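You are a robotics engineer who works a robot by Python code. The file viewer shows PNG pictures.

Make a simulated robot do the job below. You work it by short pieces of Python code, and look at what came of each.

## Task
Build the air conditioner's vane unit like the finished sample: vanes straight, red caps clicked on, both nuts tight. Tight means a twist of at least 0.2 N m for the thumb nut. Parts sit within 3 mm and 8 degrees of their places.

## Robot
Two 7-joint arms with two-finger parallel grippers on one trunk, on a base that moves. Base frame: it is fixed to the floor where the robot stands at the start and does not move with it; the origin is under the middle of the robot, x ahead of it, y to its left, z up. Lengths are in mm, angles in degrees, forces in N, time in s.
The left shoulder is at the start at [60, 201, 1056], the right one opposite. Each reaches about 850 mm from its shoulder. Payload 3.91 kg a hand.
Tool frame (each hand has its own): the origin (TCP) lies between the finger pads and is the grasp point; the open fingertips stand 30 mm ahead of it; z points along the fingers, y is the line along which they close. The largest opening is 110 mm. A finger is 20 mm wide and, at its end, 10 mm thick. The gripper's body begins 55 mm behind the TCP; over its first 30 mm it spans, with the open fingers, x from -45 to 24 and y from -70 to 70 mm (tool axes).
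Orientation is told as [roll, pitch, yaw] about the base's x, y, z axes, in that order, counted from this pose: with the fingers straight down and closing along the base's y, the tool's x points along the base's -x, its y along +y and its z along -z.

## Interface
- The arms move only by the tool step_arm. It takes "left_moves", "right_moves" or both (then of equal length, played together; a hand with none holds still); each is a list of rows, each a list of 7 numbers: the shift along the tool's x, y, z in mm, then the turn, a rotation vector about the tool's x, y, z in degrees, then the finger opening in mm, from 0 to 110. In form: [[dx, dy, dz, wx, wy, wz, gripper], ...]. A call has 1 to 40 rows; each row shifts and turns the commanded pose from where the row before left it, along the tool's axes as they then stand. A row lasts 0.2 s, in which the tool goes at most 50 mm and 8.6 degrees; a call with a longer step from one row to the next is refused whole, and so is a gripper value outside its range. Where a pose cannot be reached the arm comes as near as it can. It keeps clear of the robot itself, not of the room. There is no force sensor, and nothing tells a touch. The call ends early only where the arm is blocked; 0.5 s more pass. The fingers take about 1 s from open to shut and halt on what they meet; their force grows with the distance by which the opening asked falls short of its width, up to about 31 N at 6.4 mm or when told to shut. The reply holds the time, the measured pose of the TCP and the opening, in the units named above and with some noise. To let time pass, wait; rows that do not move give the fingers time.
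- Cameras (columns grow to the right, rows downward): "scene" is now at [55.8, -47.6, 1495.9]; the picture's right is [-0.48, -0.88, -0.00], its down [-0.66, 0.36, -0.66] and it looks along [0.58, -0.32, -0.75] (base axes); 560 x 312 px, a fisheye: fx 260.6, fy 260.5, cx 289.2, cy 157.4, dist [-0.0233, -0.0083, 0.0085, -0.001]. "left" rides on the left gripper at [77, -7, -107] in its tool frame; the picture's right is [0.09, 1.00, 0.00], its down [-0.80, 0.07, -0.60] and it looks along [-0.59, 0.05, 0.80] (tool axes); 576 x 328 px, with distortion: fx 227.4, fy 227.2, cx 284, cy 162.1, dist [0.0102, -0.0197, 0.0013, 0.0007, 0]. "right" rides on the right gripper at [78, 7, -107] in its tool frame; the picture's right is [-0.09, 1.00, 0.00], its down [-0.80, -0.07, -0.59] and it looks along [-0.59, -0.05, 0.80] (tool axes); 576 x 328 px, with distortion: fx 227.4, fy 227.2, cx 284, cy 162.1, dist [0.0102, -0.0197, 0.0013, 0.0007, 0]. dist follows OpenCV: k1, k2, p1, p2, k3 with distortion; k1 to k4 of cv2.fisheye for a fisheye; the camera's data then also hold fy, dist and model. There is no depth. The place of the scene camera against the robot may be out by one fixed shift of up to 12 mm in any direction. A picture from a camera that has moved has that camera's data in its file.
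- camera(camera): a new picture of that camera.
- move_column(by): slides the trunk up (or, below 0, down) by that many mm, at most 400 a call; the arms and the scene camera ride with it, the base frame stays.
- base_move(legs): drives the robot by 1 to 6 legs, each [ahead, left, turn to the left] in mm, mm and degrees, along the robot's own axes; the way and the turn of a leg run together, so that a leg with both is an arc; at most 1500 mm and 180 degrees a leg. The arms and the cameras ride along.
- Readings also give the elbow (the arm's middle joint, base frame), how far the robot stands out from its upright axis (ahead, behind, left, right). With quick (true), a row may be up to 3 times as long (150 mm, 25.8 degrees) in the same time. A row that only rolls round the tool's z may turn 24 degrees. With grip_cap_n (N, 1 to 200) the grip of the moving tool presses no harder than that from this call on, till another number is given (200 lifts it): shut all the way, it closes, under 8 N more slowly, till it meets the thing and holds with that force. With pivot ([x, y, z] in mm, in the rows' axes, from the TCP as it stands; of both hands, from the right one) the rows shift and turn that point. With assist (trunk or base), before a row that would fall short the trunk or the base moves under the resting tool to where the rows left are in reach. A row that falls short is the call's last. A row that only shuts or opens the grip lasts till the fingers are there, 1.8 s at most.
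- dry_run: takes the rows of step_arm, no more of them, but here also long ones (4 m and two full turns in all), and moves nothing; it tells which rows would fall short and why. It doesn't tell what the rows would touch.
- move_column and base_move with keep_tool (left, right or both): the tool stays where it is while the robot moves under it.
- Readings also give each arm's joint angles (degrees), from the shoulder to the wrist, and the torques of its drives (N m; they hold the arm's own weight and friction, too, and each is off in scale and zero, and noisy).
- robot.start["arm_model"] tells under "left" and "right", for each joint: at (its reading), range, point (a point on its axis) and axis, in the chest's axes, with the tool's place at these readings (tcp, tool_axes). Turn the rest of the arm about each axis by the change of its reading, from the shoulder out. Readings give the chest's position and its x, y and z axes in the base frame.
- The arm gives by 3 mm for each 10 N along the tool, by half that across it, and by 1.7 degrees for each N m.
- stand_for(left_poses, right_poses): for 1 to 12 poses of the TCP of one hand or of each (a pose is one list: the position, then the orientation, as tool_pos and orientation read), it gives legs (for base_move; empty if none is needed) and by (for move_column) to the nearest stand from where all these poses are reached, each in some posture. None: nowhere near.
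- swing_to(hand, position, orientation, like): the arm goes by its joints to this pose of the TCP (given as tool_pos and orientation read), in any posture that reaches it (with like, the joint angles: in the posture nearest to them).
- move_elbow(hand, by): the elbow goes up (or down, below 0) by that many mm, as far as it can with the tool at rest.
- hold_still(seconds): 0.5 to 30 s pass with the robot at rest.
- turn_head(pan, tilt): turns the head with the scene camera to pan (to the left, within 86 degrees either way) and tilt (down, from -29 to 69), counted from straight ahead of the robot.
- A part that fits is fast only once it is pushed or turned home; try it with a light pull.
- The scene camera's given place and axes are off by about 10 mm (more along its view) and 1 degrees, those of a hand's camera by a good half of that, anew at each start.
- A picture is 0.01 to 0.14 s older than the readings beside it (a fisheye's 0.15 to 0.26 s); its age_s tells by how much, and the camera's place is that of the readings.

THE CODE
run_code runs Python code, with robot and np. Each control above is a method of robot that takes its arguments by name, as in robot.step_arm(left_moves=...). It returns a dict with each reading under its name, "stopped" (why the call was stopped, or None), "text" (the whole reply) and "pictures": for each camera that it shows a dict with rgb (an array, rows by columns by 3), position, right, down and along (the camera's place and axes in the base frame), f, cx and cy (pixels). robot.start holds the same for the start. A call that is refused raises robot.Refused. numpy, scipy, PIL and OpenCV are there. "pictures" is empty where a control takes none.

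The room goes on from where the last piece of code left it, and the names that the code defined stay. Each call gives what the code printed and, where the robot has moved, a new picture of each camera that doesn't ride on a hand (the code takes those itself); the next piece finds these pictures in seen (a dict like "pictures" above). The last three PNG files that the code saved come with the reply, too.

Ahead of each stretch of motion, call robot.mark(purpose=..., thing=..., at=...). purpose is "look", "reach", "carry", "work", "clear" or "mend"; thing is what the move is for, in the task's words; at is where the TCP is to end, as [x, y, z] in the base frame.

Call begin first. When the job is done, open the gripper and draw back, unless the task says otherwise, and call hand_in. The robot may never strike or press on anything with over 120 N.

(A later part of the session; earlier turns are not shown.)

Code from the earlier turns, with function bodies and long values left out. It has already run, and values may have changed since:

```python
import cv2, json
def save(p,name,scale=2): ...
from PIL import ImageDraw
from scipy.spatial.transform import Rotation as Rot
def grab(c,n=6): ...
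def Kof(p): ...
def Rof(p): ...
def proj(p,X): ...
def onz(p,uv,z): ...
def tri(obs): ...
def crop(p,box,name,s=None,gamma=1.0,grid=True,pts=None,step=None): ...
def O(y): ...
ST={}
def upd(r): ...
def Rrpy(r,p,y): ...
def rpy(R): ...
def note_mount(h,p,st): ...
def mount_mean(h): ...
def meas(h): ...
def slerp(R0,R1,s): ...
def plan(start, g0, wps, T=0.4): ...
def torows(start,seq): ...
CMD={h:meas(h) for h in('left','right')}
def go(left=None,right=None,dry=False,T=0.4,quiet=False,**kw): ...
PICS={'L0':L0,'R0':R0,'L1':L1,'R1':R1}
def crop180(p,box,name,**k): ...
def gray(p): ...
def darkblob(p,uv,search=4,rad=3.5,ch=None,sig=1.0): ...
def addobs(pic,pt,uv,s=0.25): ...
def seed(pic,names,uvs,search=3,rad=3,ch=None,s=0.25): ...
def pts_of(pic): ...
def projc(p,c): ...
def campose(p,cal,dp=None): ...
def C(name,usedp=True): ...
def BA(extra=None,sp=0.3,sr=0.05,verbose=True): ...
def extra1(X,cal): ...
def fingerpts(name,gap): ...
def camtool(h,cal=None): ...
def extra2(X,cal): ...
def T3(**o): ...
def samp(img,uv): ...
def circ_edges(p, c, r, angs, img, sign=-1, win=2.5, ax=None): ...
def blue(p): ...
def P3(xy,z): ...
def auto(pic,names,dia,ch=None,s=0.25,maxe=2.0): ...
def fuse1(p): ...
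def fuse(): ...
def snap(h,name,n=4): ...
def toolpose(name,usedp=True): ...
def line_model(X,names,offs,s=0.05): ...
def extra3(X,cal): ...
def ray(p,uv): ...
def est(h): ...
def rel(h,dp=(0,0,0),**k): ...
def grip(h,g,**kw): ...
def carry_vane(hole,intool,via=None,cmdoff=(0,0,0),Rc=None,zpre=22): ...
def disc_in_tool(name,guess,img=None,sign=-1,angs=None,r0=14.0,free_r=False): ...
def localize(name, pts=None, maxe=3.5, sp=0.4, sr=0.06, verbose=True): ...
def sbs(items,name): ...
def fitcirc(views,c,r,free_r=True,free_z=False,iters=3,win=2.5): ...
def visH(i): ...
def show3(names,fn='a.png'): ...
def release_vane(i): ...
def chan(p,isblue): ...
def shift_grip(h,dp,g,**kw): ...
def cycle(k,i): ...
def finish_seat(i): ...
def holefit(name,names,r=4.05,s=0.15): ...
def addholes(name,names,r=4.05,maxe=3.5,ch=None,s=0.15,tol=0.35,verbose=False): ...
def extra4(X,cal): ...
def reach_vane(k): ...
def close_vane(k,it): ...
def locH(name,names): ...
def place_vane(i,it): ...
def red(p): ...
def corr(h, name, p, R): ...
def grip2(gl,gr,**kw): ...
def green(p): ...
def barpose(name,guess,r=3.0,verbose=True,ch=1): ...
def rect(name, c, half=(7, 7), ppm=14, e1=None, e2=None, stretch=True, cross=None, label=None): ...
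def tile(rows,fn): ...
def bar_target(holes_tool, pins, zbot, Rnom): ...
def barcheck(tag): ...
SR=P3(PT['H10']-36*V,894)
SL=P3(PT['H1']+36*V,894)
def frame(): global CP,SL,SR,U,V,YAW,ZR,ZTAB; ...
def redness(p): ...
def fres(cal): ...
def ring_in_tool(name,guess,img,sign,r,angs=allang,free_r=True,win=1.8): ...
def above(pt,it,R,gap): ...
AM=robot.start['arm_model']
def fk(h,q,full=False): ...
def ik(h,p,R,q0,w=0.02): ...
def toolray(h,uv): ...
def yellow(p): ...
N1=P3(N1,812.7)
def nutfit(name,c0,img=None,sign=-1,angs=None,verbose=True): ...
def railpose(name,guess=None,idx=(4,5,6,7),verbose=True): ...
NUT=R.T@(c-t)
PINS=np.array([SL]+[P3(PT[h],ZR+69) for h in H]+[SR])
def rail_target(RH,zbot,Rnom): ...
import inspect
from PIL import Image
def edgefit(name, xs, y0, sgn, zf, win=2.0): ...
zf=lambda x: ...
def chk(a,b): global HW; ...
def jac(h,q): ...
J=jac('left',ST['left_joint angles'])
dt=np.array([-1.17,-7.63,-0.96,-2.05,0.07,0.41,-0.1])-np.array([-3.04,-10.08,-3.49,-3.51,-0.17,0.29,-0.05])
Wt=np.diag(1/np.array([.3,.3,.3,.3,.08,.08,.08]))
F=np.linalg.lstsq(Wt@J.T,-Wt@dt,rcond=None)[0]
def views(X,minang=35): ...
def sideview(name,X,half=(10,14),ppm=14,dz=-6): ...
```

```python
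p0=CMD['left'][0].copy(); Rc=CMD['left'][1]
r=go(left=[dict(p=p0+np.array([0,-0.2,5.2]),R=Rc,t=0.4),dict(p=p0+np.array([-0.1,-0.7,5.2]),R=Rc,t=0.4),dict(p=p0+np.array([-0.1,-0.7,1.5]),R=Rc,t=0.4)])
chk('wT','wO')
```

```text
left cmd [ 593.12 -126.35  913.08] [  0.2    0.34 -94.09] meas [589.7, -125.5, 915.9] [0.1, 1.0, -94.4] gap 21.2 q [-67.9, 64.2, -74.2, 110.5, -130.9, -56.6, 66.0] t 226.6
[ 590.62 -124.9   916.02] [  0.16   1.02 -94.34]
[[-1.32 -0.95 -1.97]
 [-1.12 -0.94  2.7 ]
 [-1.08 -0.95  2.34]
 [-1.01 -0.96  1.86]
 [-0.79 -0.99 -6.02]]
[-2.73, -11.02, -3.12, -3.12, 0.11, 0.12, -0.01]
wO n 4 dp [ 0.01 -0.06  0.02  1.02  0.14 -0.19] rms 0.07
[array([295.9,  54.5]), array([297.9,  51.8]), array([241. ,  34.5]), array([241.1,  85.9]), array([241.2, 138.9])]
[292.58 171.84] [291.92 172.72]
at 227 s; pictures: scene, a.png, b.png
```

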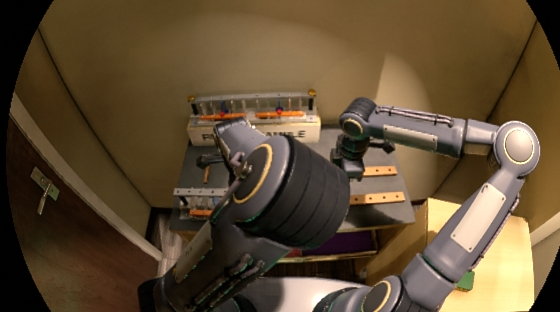

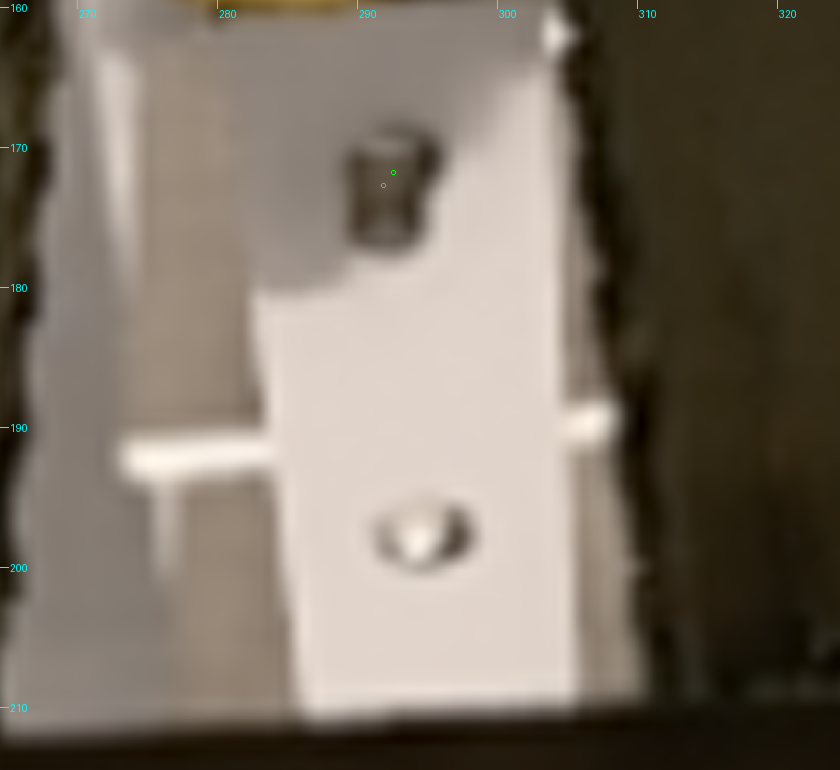

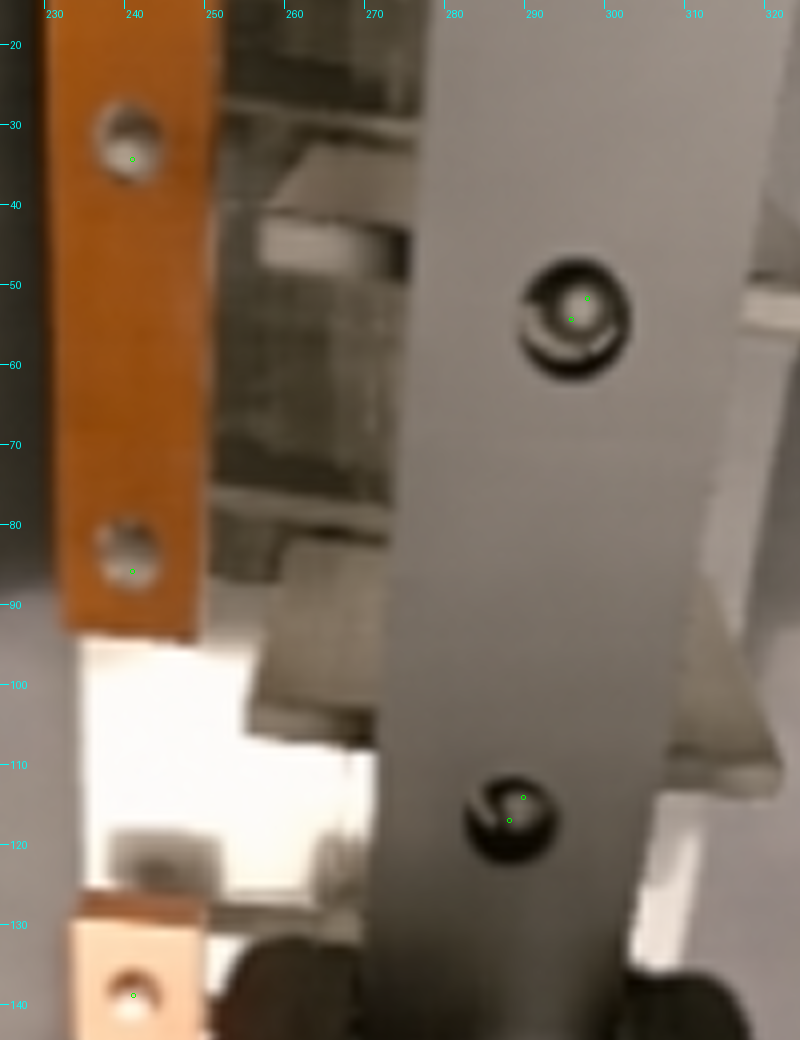

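```python
p0=CMD['left'][0].copy(); Rc=Rot.from_euler('z',-0.05,degrees=True).as_matrix()@CMD['left'][1]
r=go(left=[dict(p=p0+np.array([0.7,0.25,0]),R=Rc,t=0.4),dict(p=p0+np.array([0.8,0.25,-1.5]),R=Rc,t=0.4)])
chk('xT','xO')
```

```text
left cmd [ 593.92 -126.1   911.58] [  0.2    0.34 -94.14] meas [591.4, -123.9, 915.6] [0.2, 0.8, -94.1] gap 21.2 q [-67.6, 64.1, -74.1, 110.4, -130.8, -56.6, 66.0] t 227.9
[ 591.32 -123.93  915.53] [  0.2    0.88 -94.13]
[[-1.32  0.01 -2.98]
 [-0.62 -0.02  2.06]
 [-0.45 -0.04  1.79]
 [-0.21 -0.07  1.43]
 [ 0.64 -0.14 -6.  ]]
[-2.58, -10.07, -2.84, -3.03, -0.05, 0.15, -0.06]
xO n 4 dp [ 0.   -0.06  0.03  0.98  0.04 -0.11] rms 0.08
[array([295.9,  54.5]), array([296.9,  53.8]), array([240.2,  35.6]), array([240.2,  86.9]), array([240.3, 139.8])]
[291.16 172.85] [291.83 172.87]
at 228 s; pictures: scene, a.png, b.png
```

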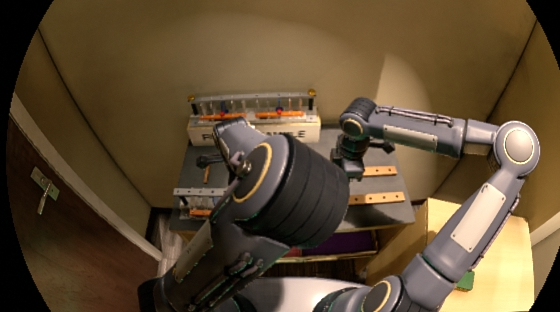

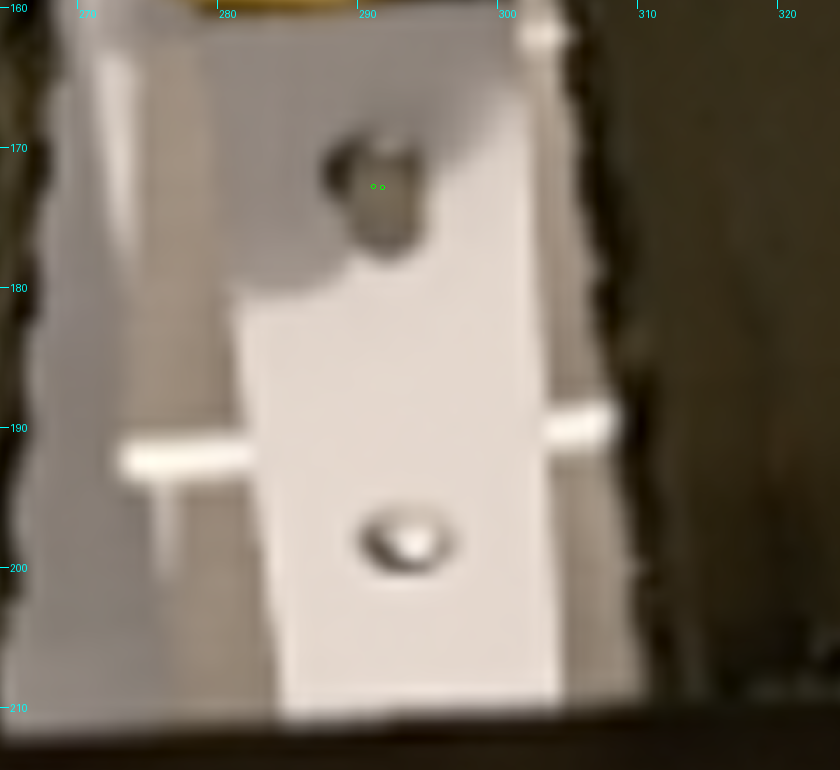

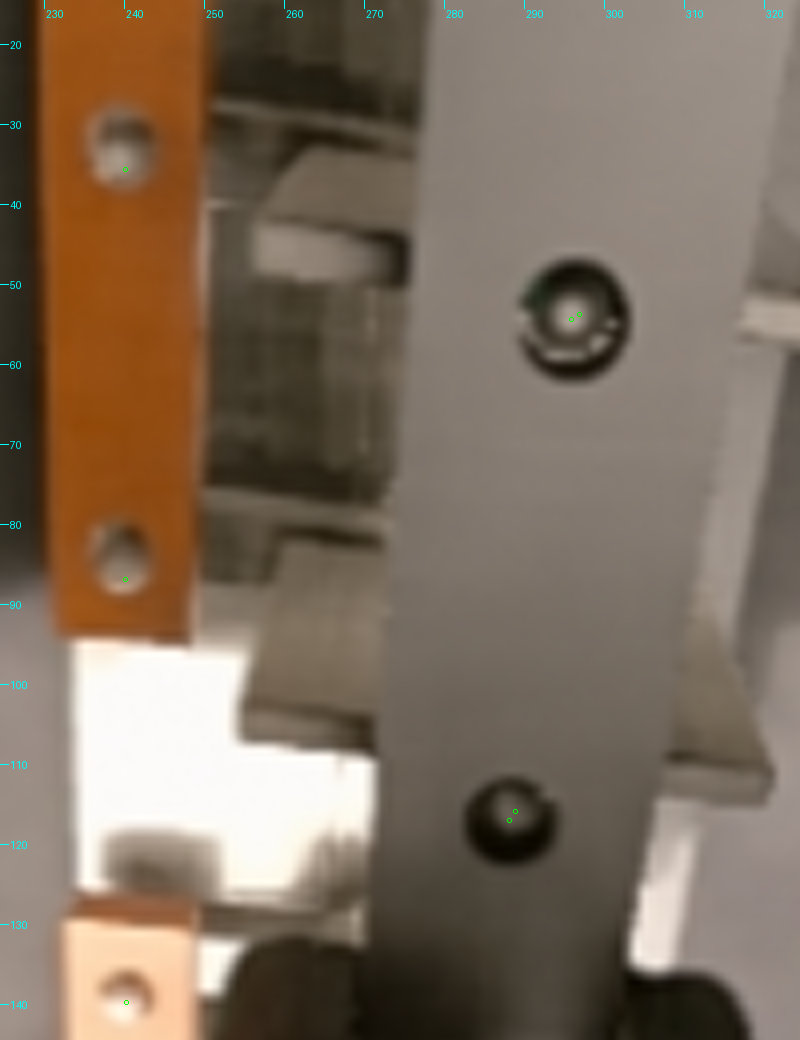

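```python
p0=CMD['left'][0].copy(); Rc=Rot.from_euler('z',-0.4,degrees=True).as_matrix()@CMD['left'][1]
r=go(left=[dict(p=p0+np.array([0.55,-0.05,0]),R=Rc,t=0.8)])
chk('yT','yO')
```

```text
left cmd [ 594.47 -126.15  911.58] [  0.2    0.34 -94.54] meas [592.5, -122.7, 913.7] [0.1, 0.3, -94.5] gap 21.2 q [-67.0, 63.9, -73.7, 110.4, -130.5, -56.5, 65.3] t 229.2
[ 592.65 -123.49  914.11] [  0.07   0.37 -94.44]
[[ 1.02  0.16 -6.19]
 [ 0.96  0.18  0.1 ]
 [ 0.93  0.17  0.15]
 [ 0.92  0.16  0.22]
 [ 0.8   0.16 -5.64]]
[-3.92, -11.17, -3.42, -3.97, -0.07, 0.33, -0.17]
yO n 4 dp [ 0.01 -0.06  0.02  0.96  0.12 -0.14] rms 0.07
[array([295.9,  54.5]), array([294.1,  54.8]), array([237.7,  35.9]), array([238.3,  87.5]), array([239. , 140.4])]
[291.21 173.12] [292.   172.89]
at 229 s; pictures: scene, a.png, b.png
```

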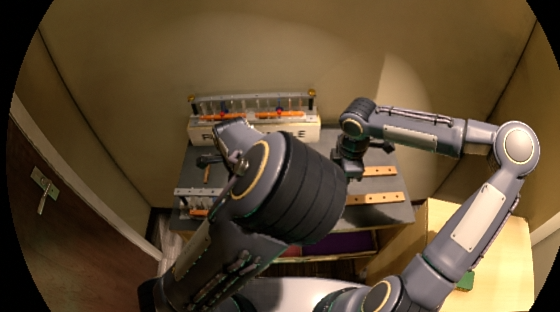

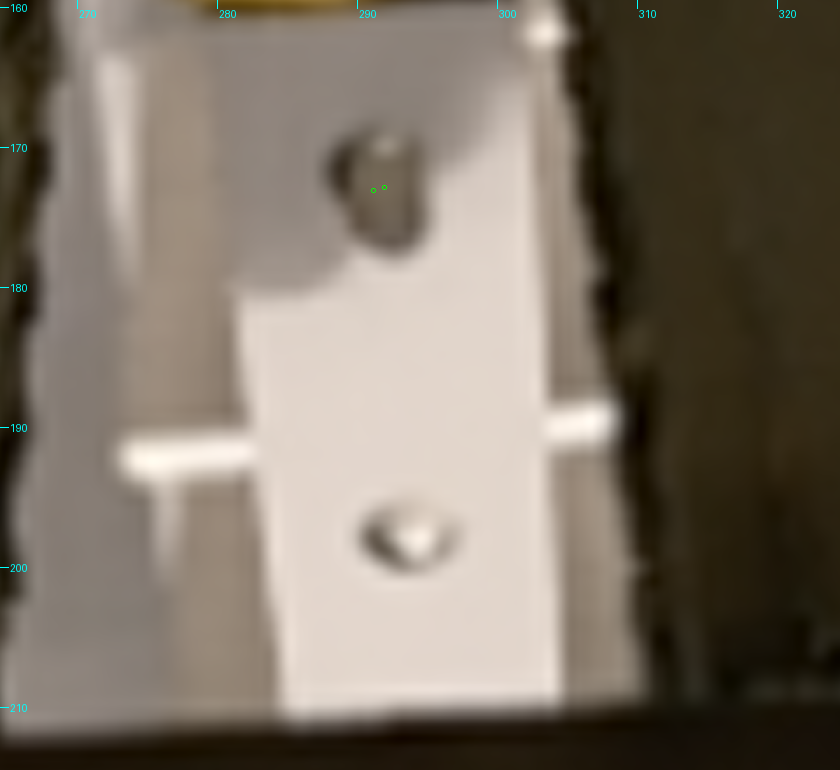

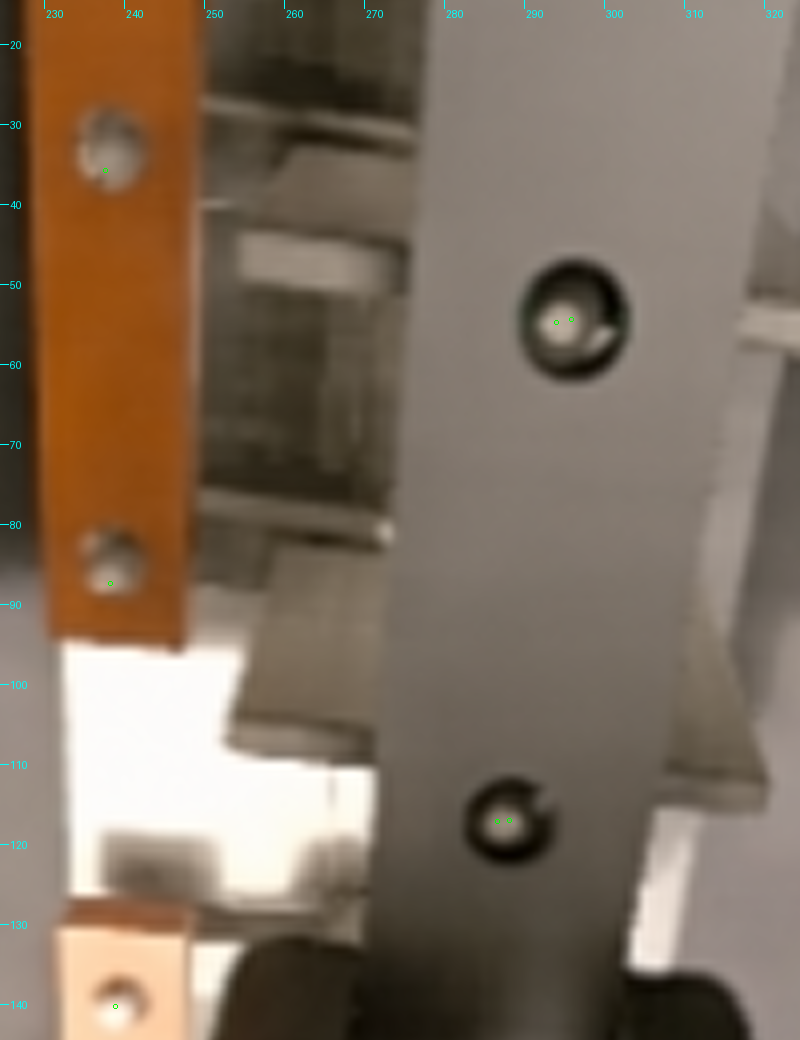

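```python
for k in ST:
    if 'allow' in k or 'elbow' in k or 'travel' in k: print(k,ST[k])
print(N1)
for h in ['left','right']: print([j['range'] for j in AM[h]['joints']] if 'joints' in AM[h] else AM[h])
for yw in [-77.5,-107.5,-47.5]:
    Rn=Rrpy(0,0,yw)
    w=[dict(p=np.array([594,-126,935.]),R=CMD['left'][1]),dict(p=np.array([660,-190,930.]),R=Rn),dict(p=np.array([715,-249,875.]),R=Rn),dict(p=np.array([715,-249,831.]),R=Rn)]
    print(yw); go(left=w,dry=True)
    for y2 in [yw,-30,20]:
        print('  ',y2,end=' '); go(left=w+[dict(p=np.array([705,-230,920.]),R=Rn,v=250),dict(p=np.array([640,20,950.]),R=Rrpy(0,0,y2),v=250),dict(p=np.array([609,78,925.]),R=Rrpy(0,0,y2))],dry=True)
```

```text
left_elbow [344.0, -212.2, 1291.8]
right_elbow [376.6, -603.5, 1259.9]
trunk travel left (down, up) [-500.0, 90.0]
left joints allow a turn about the tool's z of [260.0, -120.0]
right joints allow a turn about the tool's z of [230.0, -140.0]
[ 713.33 -247.13  812.7 ]
{'at': [-46.57, 27.51, -2.11, 84.19, -13.27, 82.85, 47.91], 'range': [[-129.0, 129.0], [-84.0, 118.0], [-147.0, 147.0], [2.0, 152.0], [-164.0, 164.0], [-115.0, 115.0], [-172.0, 172.0]], 'point': [[59.1, 146.9, -151.0], [58.9, 202.2, 0.1], [91.0, 201.2, 96.3], [165.9, 198.8, 320.7], [232.3, 125.2, 308.4], [373.4, -31.0, 282.3], [373.5, -31.1, 212.3]], 'axis': [[-0.001, 0.3436, 0.9391], [0.7264, 0.6456, -0.2355], [-0.3166, 0.0102, -0.9485], [0.7034, 0.6734, -0.2275], [-0.6652, 0.7365, 0.1231], [0.7421, 0.6702, 0.0002], [-0.001, 0.0008, 1.0]], 'slides': [False, False, False, False, False, False, False], 'tcp': [373.6, -31.2, 77.3], 'tool_axes': [[-1.0, 0.0001, -0.001], [0.0001, 1.0, -0.0008], [0.001, -0.0008, -1.0]]}
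{'at': [52.06, -15.88, 25.58, 98.59, -11.06, 86.64, -27.05], 'range': [[-129.0, 129.0], [-84.0, 118.0], [-147.0, 147.0], [2.0, 152.0], [-164.0, 164.0], [-115.0, 115.0], [-172.0, 172.0]], 'point': [[59.1, -145.5, -150.8], [58.9, -200.6, 0.4], [41.7, -213.4, 99.6], [1.7, -243.3, 330.8], [90.5, -288.6, 325.1], [279.1, -384.9, 312.9], [279.2, -384.9, 242.9]], 'axis': [[0.001, 0.3422, -0.9396], [0.7885, 0.5777, 0.2112], [-0.1693, -0.1263, 0.9775], [0.4559, 0.8692, 0.1913], [0.8893, -0.4537, -0.0575], [0.4545, 0.8908, -0.0002], [0.0009, -0.0007, -1.0]], 'slides': [False, False, False, False, False, False, False], 'tcp': [279.3, -385.0, 107.9], 'tool_axes': [[-1.0, -0.0003, -0.0009], [-0.0003, 1.0, -0.0007], [0.0009, -0.0007, -1.0]]}
-77.5
9 rows every row is in reach
   -77.5 18 rows every row is in reach
   -30 19 rows every row is in reach
   20 25 rows every row is in reach
-107.5
9 rows every row is in reach
   -107.5 18 rows every row is in reach
   -30 23 rows every row is in reach
   20 29 rows every row is in reach
-47.5
13 rows every row is in reach
   -47.5 22 rows every row is in reach
   -30 22 rows every row is in reach
   20 25 rows every row is in reach
at 229 s; pictures: scene
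```

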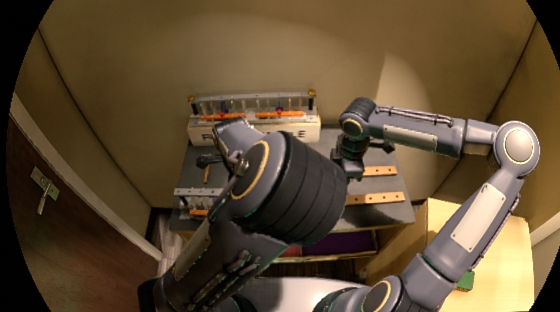

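```python
robot.mark(purpose='work',thing='top rail',at=[592,-123.5,913])
r=go(left=[dict(p=CMD['left'][0]+np.array([-0.4,0,-2.2]),R=CMD['left'][1],t=0.4)])
snap('left','zT'); t,R=toolpose('zT'); print(t,rpy(R),ST['left_joint torques'])
ok=abs(t[2]-913.3)<1.0
print(ok)
if ok:
    robot.mark(purpose='clear',thing='top rail',at=[594,-126,935])
    grip('left',32)
    snap('left','zT2'); 
    robot.mark(purpose='reach',thing='thumb nut',at=[713,-247,833])
    Rn=Rrpy(0,0,-77.5)
    r=go(left=[dict(p=np.array([596,-128,935.]),R=CMD['left'][1],g=34),dict(p=np.array([665,-195,930.]),R=Rn,g=38),dict(p=np.array([715.5,-249,862.]),R=Rn,g=38)])
    snap('left','pn1'); snap('right','zO')
    Image.fromarray(PICS['pn1']['rgb'].clip(0,255).astype(np.uint8)).resize((1728,984),Image.LANCZOS).save('a.png')
    crop(PICS['zO'],(265,160,325,215),'b.png',s=14,gamma=0.8)
```

```text
left cmd [ 594.07 -126.15  909.38] [  0.2    0.34 -94.54] meas [589.9, -124.5, 913.3] [0.1, 0.3, -94.7] gap 21.2 q [-66.9, 63.9, -73.3, 110.6, -130.2, -56.0, 64.8] t 230.5
[ 590.69 -123.96  912.67] [  0.13   0.26 -94.69] [-3.85, -9.51, -3.37, -3.82, -0.39, 0.22, -0.04]
True
left gap 32.3 [591.5, -123.7, 910.8] [0.0, 0.3, -94.7] None
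left cmd [ 715.5 -249.   862. ] [  0.    0.  -77.5] meas [713.0, -244.5, 862.5] [0.0, 0.3, -77.8] gap 38.1 q [-54.1, 83.8, -69.1, 71.5, -124.2, -68.5, 100.7] t 233.2
at 233 s; pictures: scene, a.png, b.png
```

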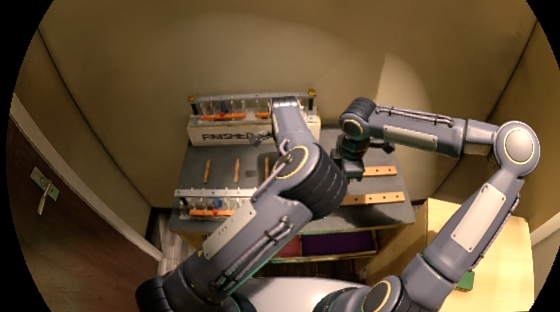

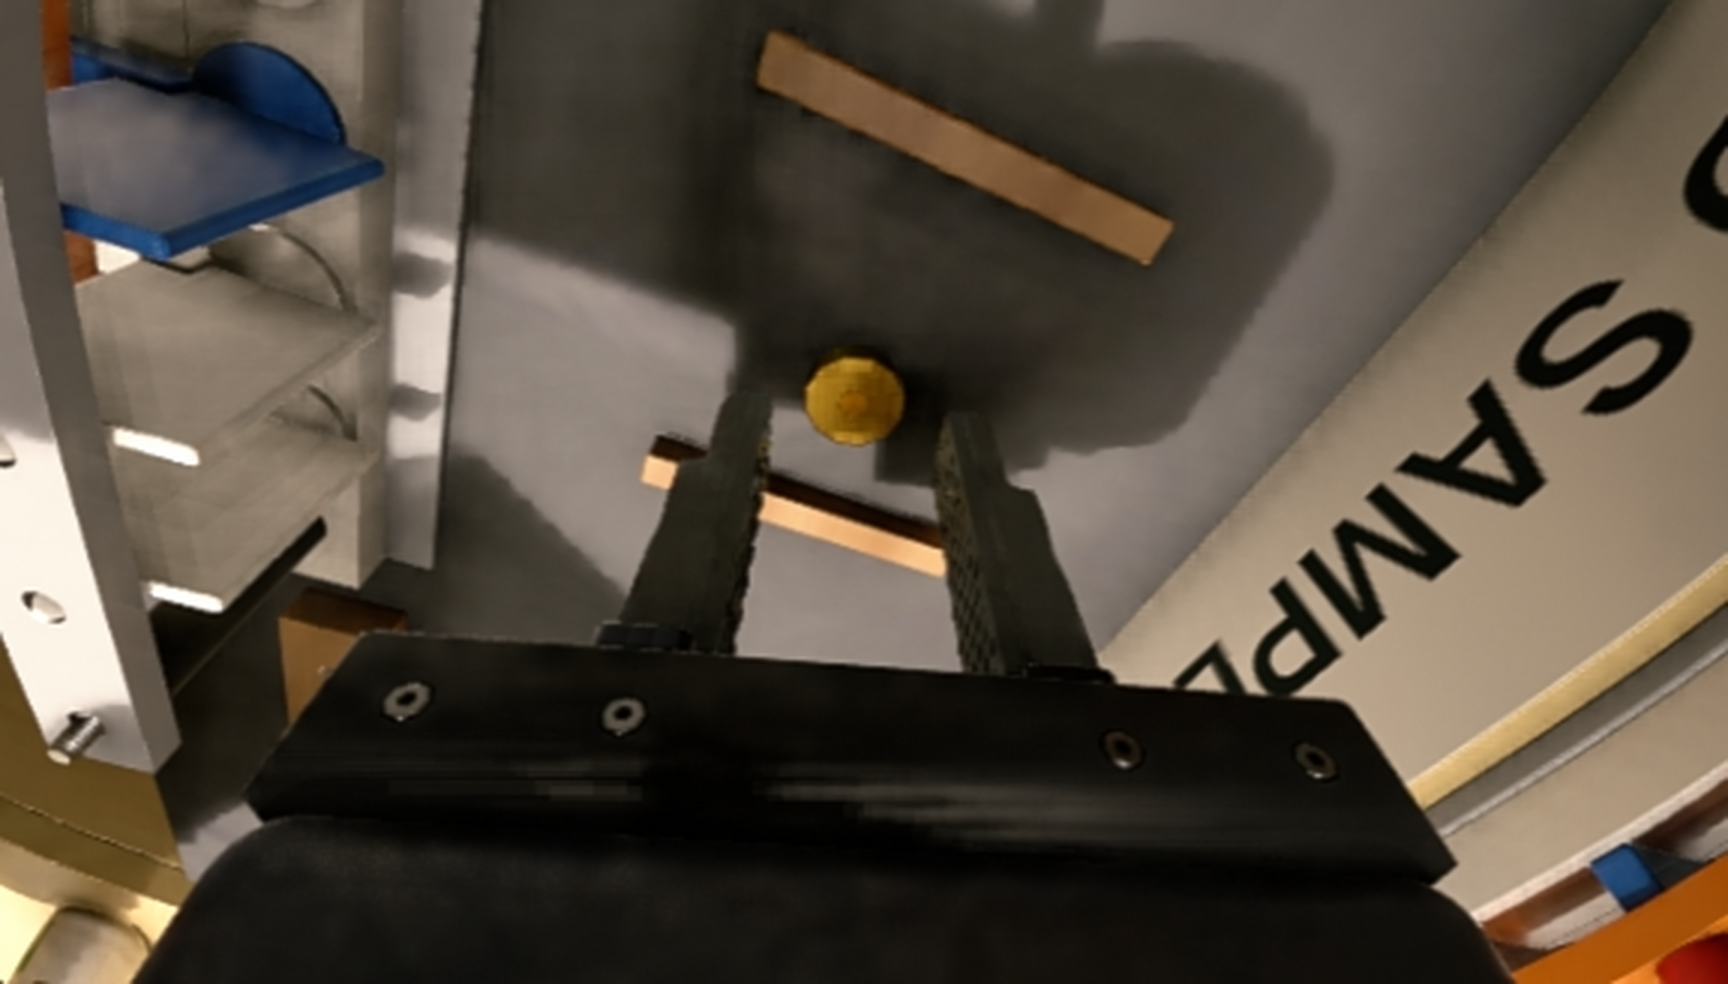

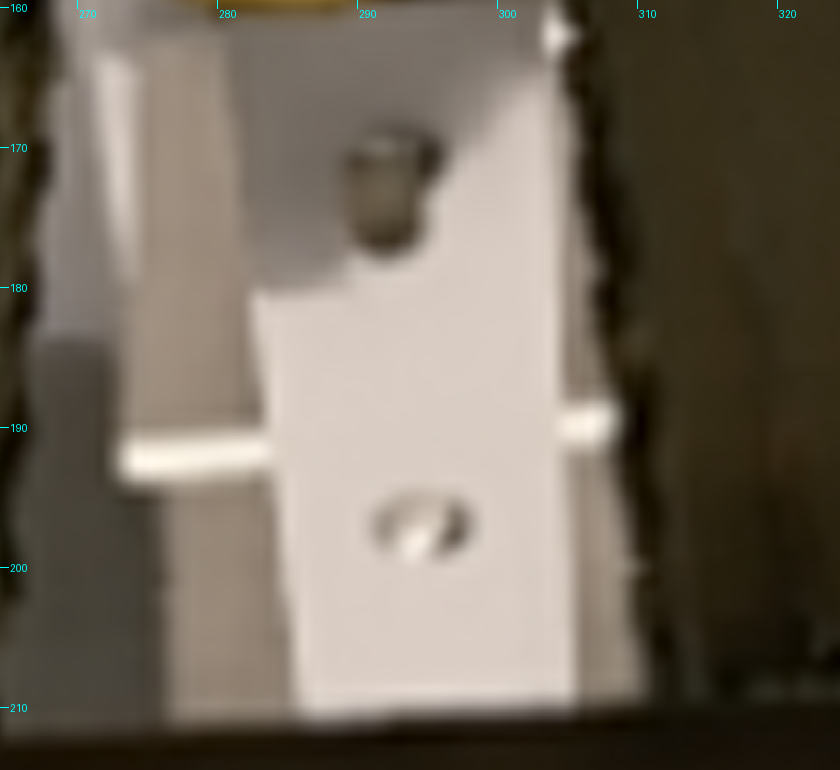

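```python
c,rr,fl=nutfit('pn1',N1)
t,R=toolpose('pn1'); print(c,rr,fl,t,rpy(R), R.T@(c-t))
```

```text
pn1 [ 713.95 -245.57  812.7 ] r 12.43 e 0.19 corner at -2.4 amp 0.13 => flats normal 12.6
[ 713.95 -245.57  812.7 ] 12.43460387161177 12.554919999398496 [ 713.55 -244.71  862.5 ] [  0.02   0.31 -77.71] [-1.2   0.19 49.79]
at 233 s; pictures: none, as the robot has not moved
```

```python
w=corr('left','pn1',np.array([c[0],c[1],833.3]),Rrpy(0,0,-77.45))
r=go(left=[dict(w,t=0.6)])
snap('left','gn1')
c,rr,fl=nutfit('gn1',c)
t,R=toolpose('gn1'); print(c,rr,fl,t,rpy(R), R.T@(c-t))
crop(PICS['gn1'],(235,100,335,190),'a.png',s=10,gamma=0.7,pts=[proj(C('gn1'),c).ravel()])
```

```text
left cmd [ 715.9  -249.87  832.8 ] [ -0.02  -0.31 -77.24] meas [713.0, -248.0, 833.4] [-0.1, -0.1, -77.2] gap 38.1 q [-52.8, 86.3, -67.4, 71.2, -122.3, -65.8, 100.5] t 234.5
gn1 [ 713.74 -247.63  812.7 ] r 12.79 e 0.16 corner at -1.2 amp 0.2 => flats normal 13.8
[ 713.74 -247.63  812.7 ] 12.791291738509546 13.79929045979112 [ 714.06 -247.79  834.66] [ -0.09  -0.13 -77.23] [ 0.27 -0.24 21.95]
at 235 s; pictures: scene, a.png
```

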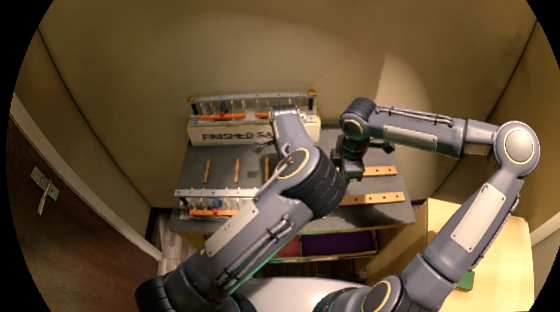

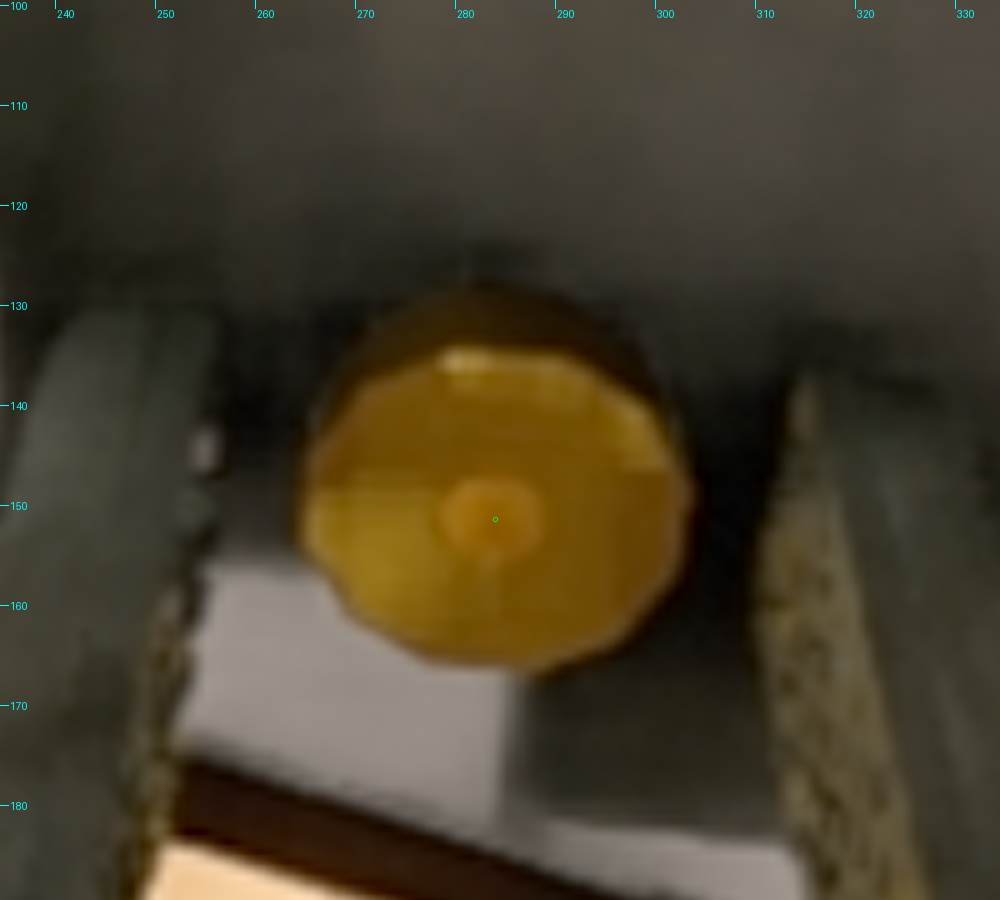

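```python
grip('left',0)
snap('left','cn1')
t,R=toolpose('cn1'); print(ST['left_finger_gap'])
RL0=Rrpy(0,0,15); RR0=Rrpy(0,0,205)
pL=CMD['left'][0].copy()
wl=[dict(p=pL+np.array([-2,6,40.]),R=CMD['left'][1],t=0.4),dict(p=np.array([690,-140,935.]),R=Rrpy(0,0,-48),t=0.8),dict(p=np.array([609.5,77.5,950.]),R=RL0,t=1.6)]
wr=[dict(p=np.array([576,-378,950.]),R=Rrpy(0,0,115),t=0.8),dict(p=np.array([578.5,-328,947.]),R=RR0,t=2.2)]
go(left=wl,right=wr,dry=True)
crop(PICS['cn1'],(235,100,335,190),'a.png',s=10,gamma=0.7,pts=[proj(C('cn1'),c).ravel()])
```

```text
left gap 23.1 [713.0, -247.8, 833.7] [-0.1, 0.0, -77.2] None
23.1
18 rows every row is in reach
at 235 s; pictures: scene, a.png
```

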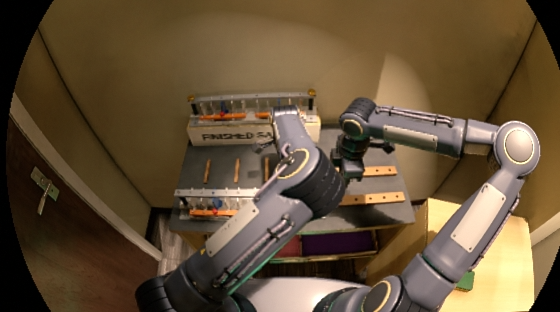

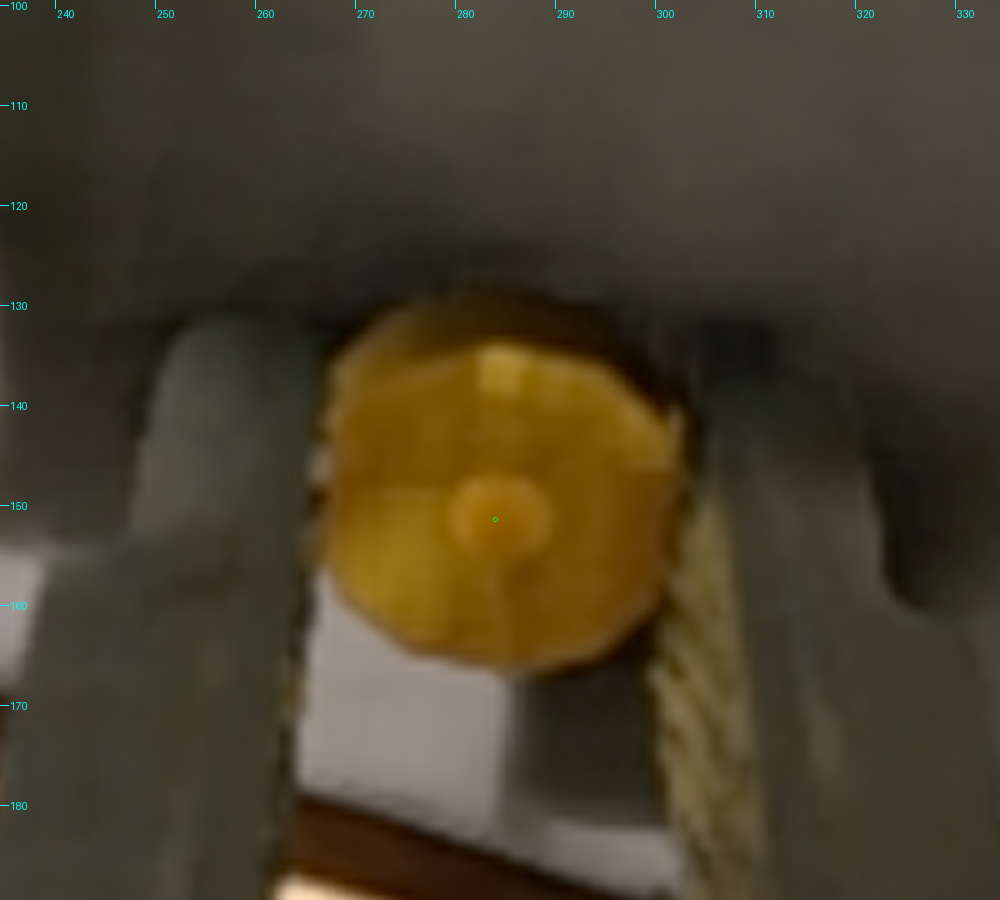

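```python
robot.mark(purpose='carry',thing='thumb nuts',at=[607.4,79.6,950])
r=go(left=wl,right=wr)
snap('left','aL'); snap('right','aR')
for k in ST:
    if 'allow' in k or 'elbow' in k or 'torq' in k: print(k,ST[k])
Image.fromarray(PICS['aL']['rgb'].clip(0,255).astype(np.uint8)).resize((1728,984),Image.LANCZOS).save('a.png')
Image.fromarray(PICS['aR']['rgb'].clip(0,255).astype(np.uint8)).resize((1728,984),Image.LANCZOS).save('b.png')
```

```text
left cmd [609.5  77.5 950. ] [ 0.  0. 15.] meas [606.8, 79.4, 952.3] [0.3, 0.1, 15.0] gap 23.1 q [-44.7, 67.4, -98.6, 109.0, -122.6, -71.9, 135.7] t 239.3
right cmd [ 578.5 -328.   947. ] [   0.    0. -155.] meas [576.2, -327.6, 949.1] [-0.2, -0.1, -155.1] gap 22.9 q [28.4, 57.0, 72.7, 107.5, -68.5, 84.9, -140.9] t 239.3
left_joint torques [-4.7, -9.63, -4.28, -3.39, 0.01, 0.19, -0.02]
left_elbow [454.9, -174.7, 1255.1]
right_joint torques [-4.45, -11.75, 6.39, -3.38, 0.07, 0.12, 0.03]
right_elbow [441.4, -609.1, 1183.1]
left joints allow a turn about the tool's z of [340.0, -40.0]
right joints allow a turn about the tool's z of [360.0, -30.0]
at 239 s; pictures: scene, a.png, b.png
```

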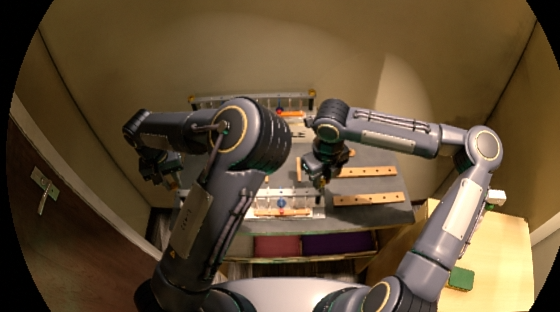

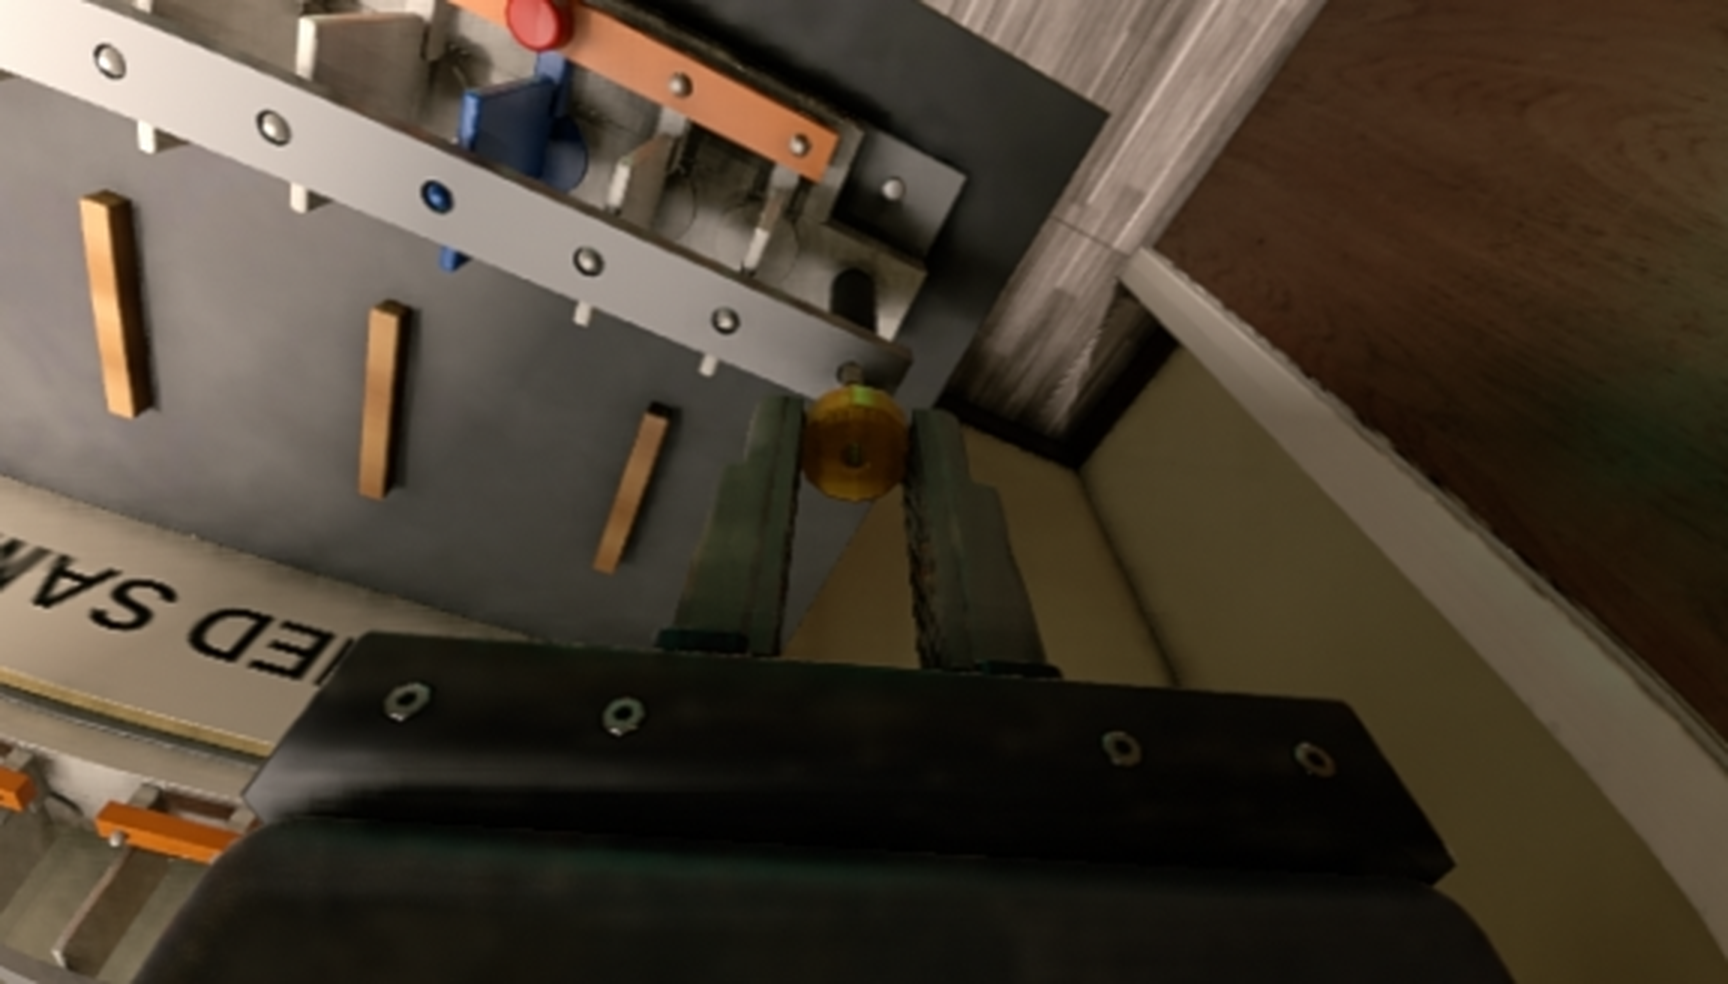

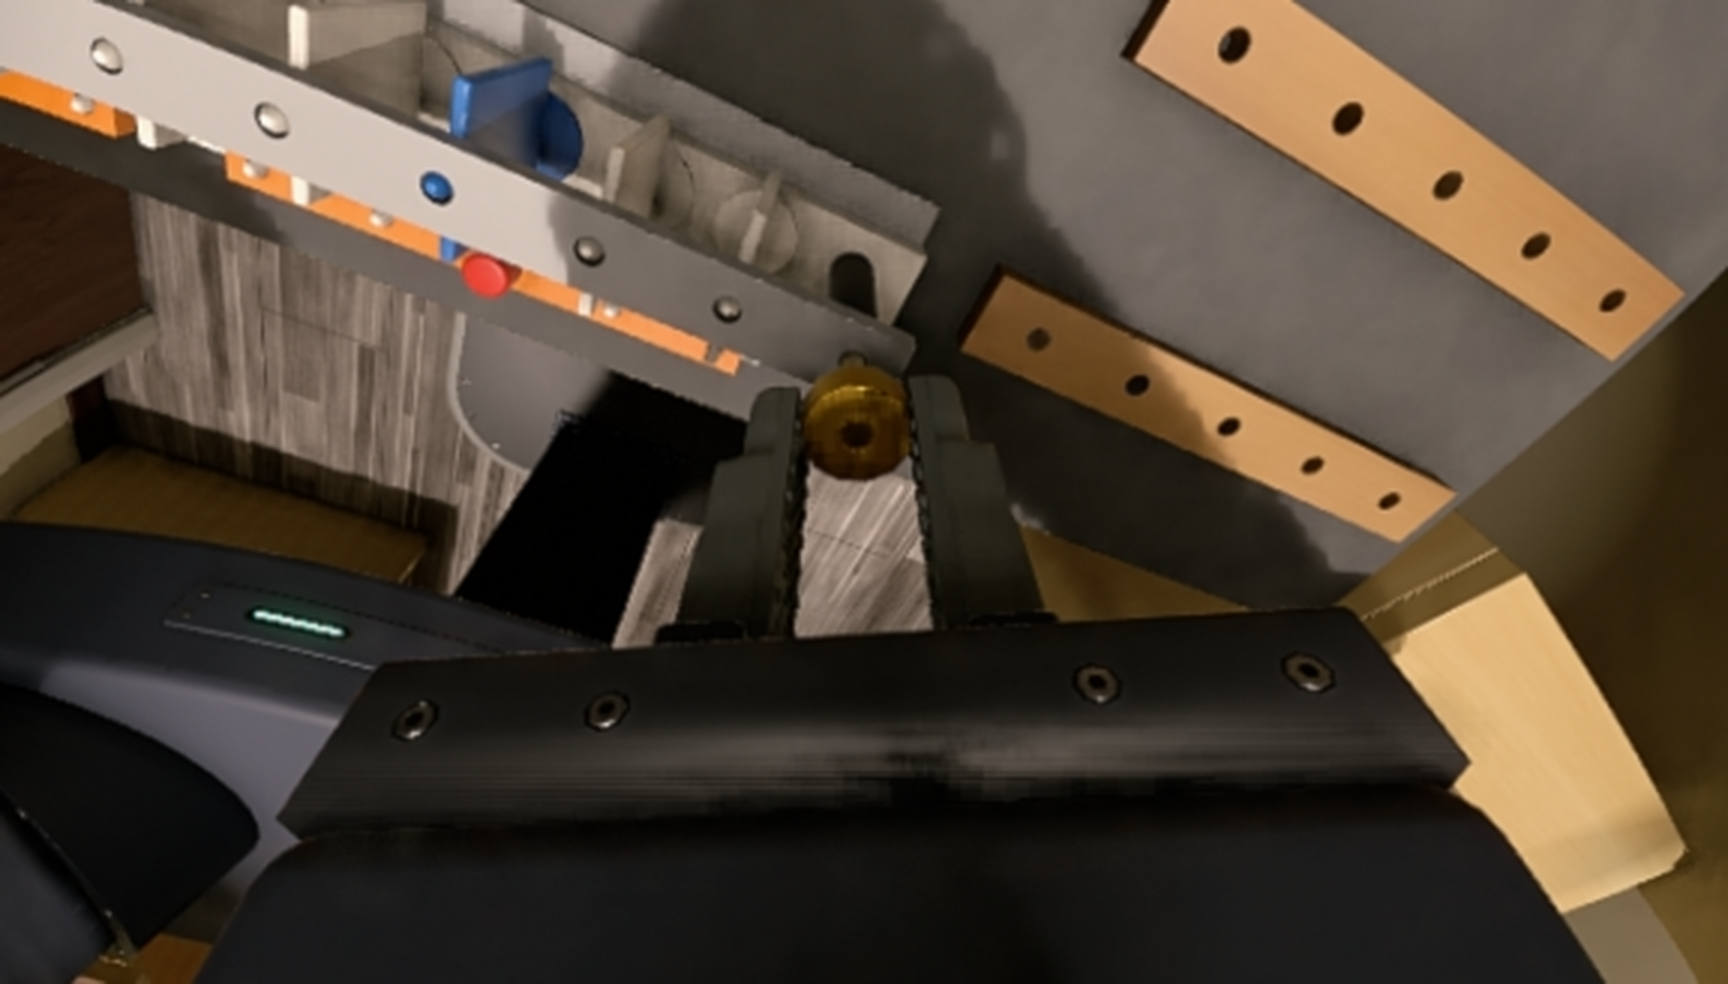

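```python
addholes('aR',['RF1','RF2','RK1','RK2','RK3','RK4'],r=4.5,verbose=True); localize('aR')
ZTOP=887.8
for nm,ids in [('aL',[0,1,2,3,4,5]),('aR',[11,10,9,8,7,6])]:
    t,R=toolpose(nm); print(nm,t,rpy(R),'stud in tool',R.T@(PINS[ids[0]]-t))
tile([[rect(nm,np.r_[PINS[i][:2],ZTOP],half=(8,8),ppm=16) for i in ids] for nm,ids in [('aL',[0,1,2,3,4,5]),('aR',[11,10,9,8,7,6])]],'a.png')
t,R=toolpose('cn1'); c1,rr,fl=nutfit('cn1',c,angs=np.r_[np.arange(-50,51,10),np.arange(130,231,10)]+102) if False else (None,None,None)
print(NUT)
for nm,uv in [('cn1',(284.6,151.4)),('aL',(284.6,151.4))]:
    t,R=toolpose(nm); P_=onz(C(nm),uv,t[2]-21.6); print(nm,R.T@(P_-t))
t,R=toolpose('aR'); crop(PICS['aR'],(255,100,315,170),'b.png',s=14,gamma=0.6,pts=[proj(C('aR'),t+R@NUT).ravel(),proj(C('aR'),SR).ravel()])
t,R=toolpose('aL'); crop(PICS['aL'],(255,100,315,170),'c.png',s=14,gamma=0.6,pts=[proj(C('aL'),t+R@np.array([0.3,0.2,21.6])).ravel(),proj(C('aL'),SL).ravel()])
```

```text
aR RF1 4.45 0.09 24
aR RF2 4.61 0.04 24
aR RK1 4.62 0.05 24
aR RK2 4.59 0.06 24
aR RK3 4.55 0.07 24
aR RK4 4.56 0.06 24
aR n 6 dp [-0.05 -0.05  0.03  0.47 -0.24  0.08] rms 0.05
aL [606.96  79.81 952.2 ] [ 0.24  0.14 15.03] stud in tool [-0.49 -0.57 57.32]
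aR [ 577.59 -327.59  949.87] [  -0.15   -0.02 -155.09] stud in tool [-1.26 -0.9  55.  ]
[ 0.85  0.3  20.38]
cn1 [ 0.55  0.07 21.6 ]
aL [ 0.55  0.07 21.6 ]
at 239 s; pictures: a.png, b.png, c.png
```

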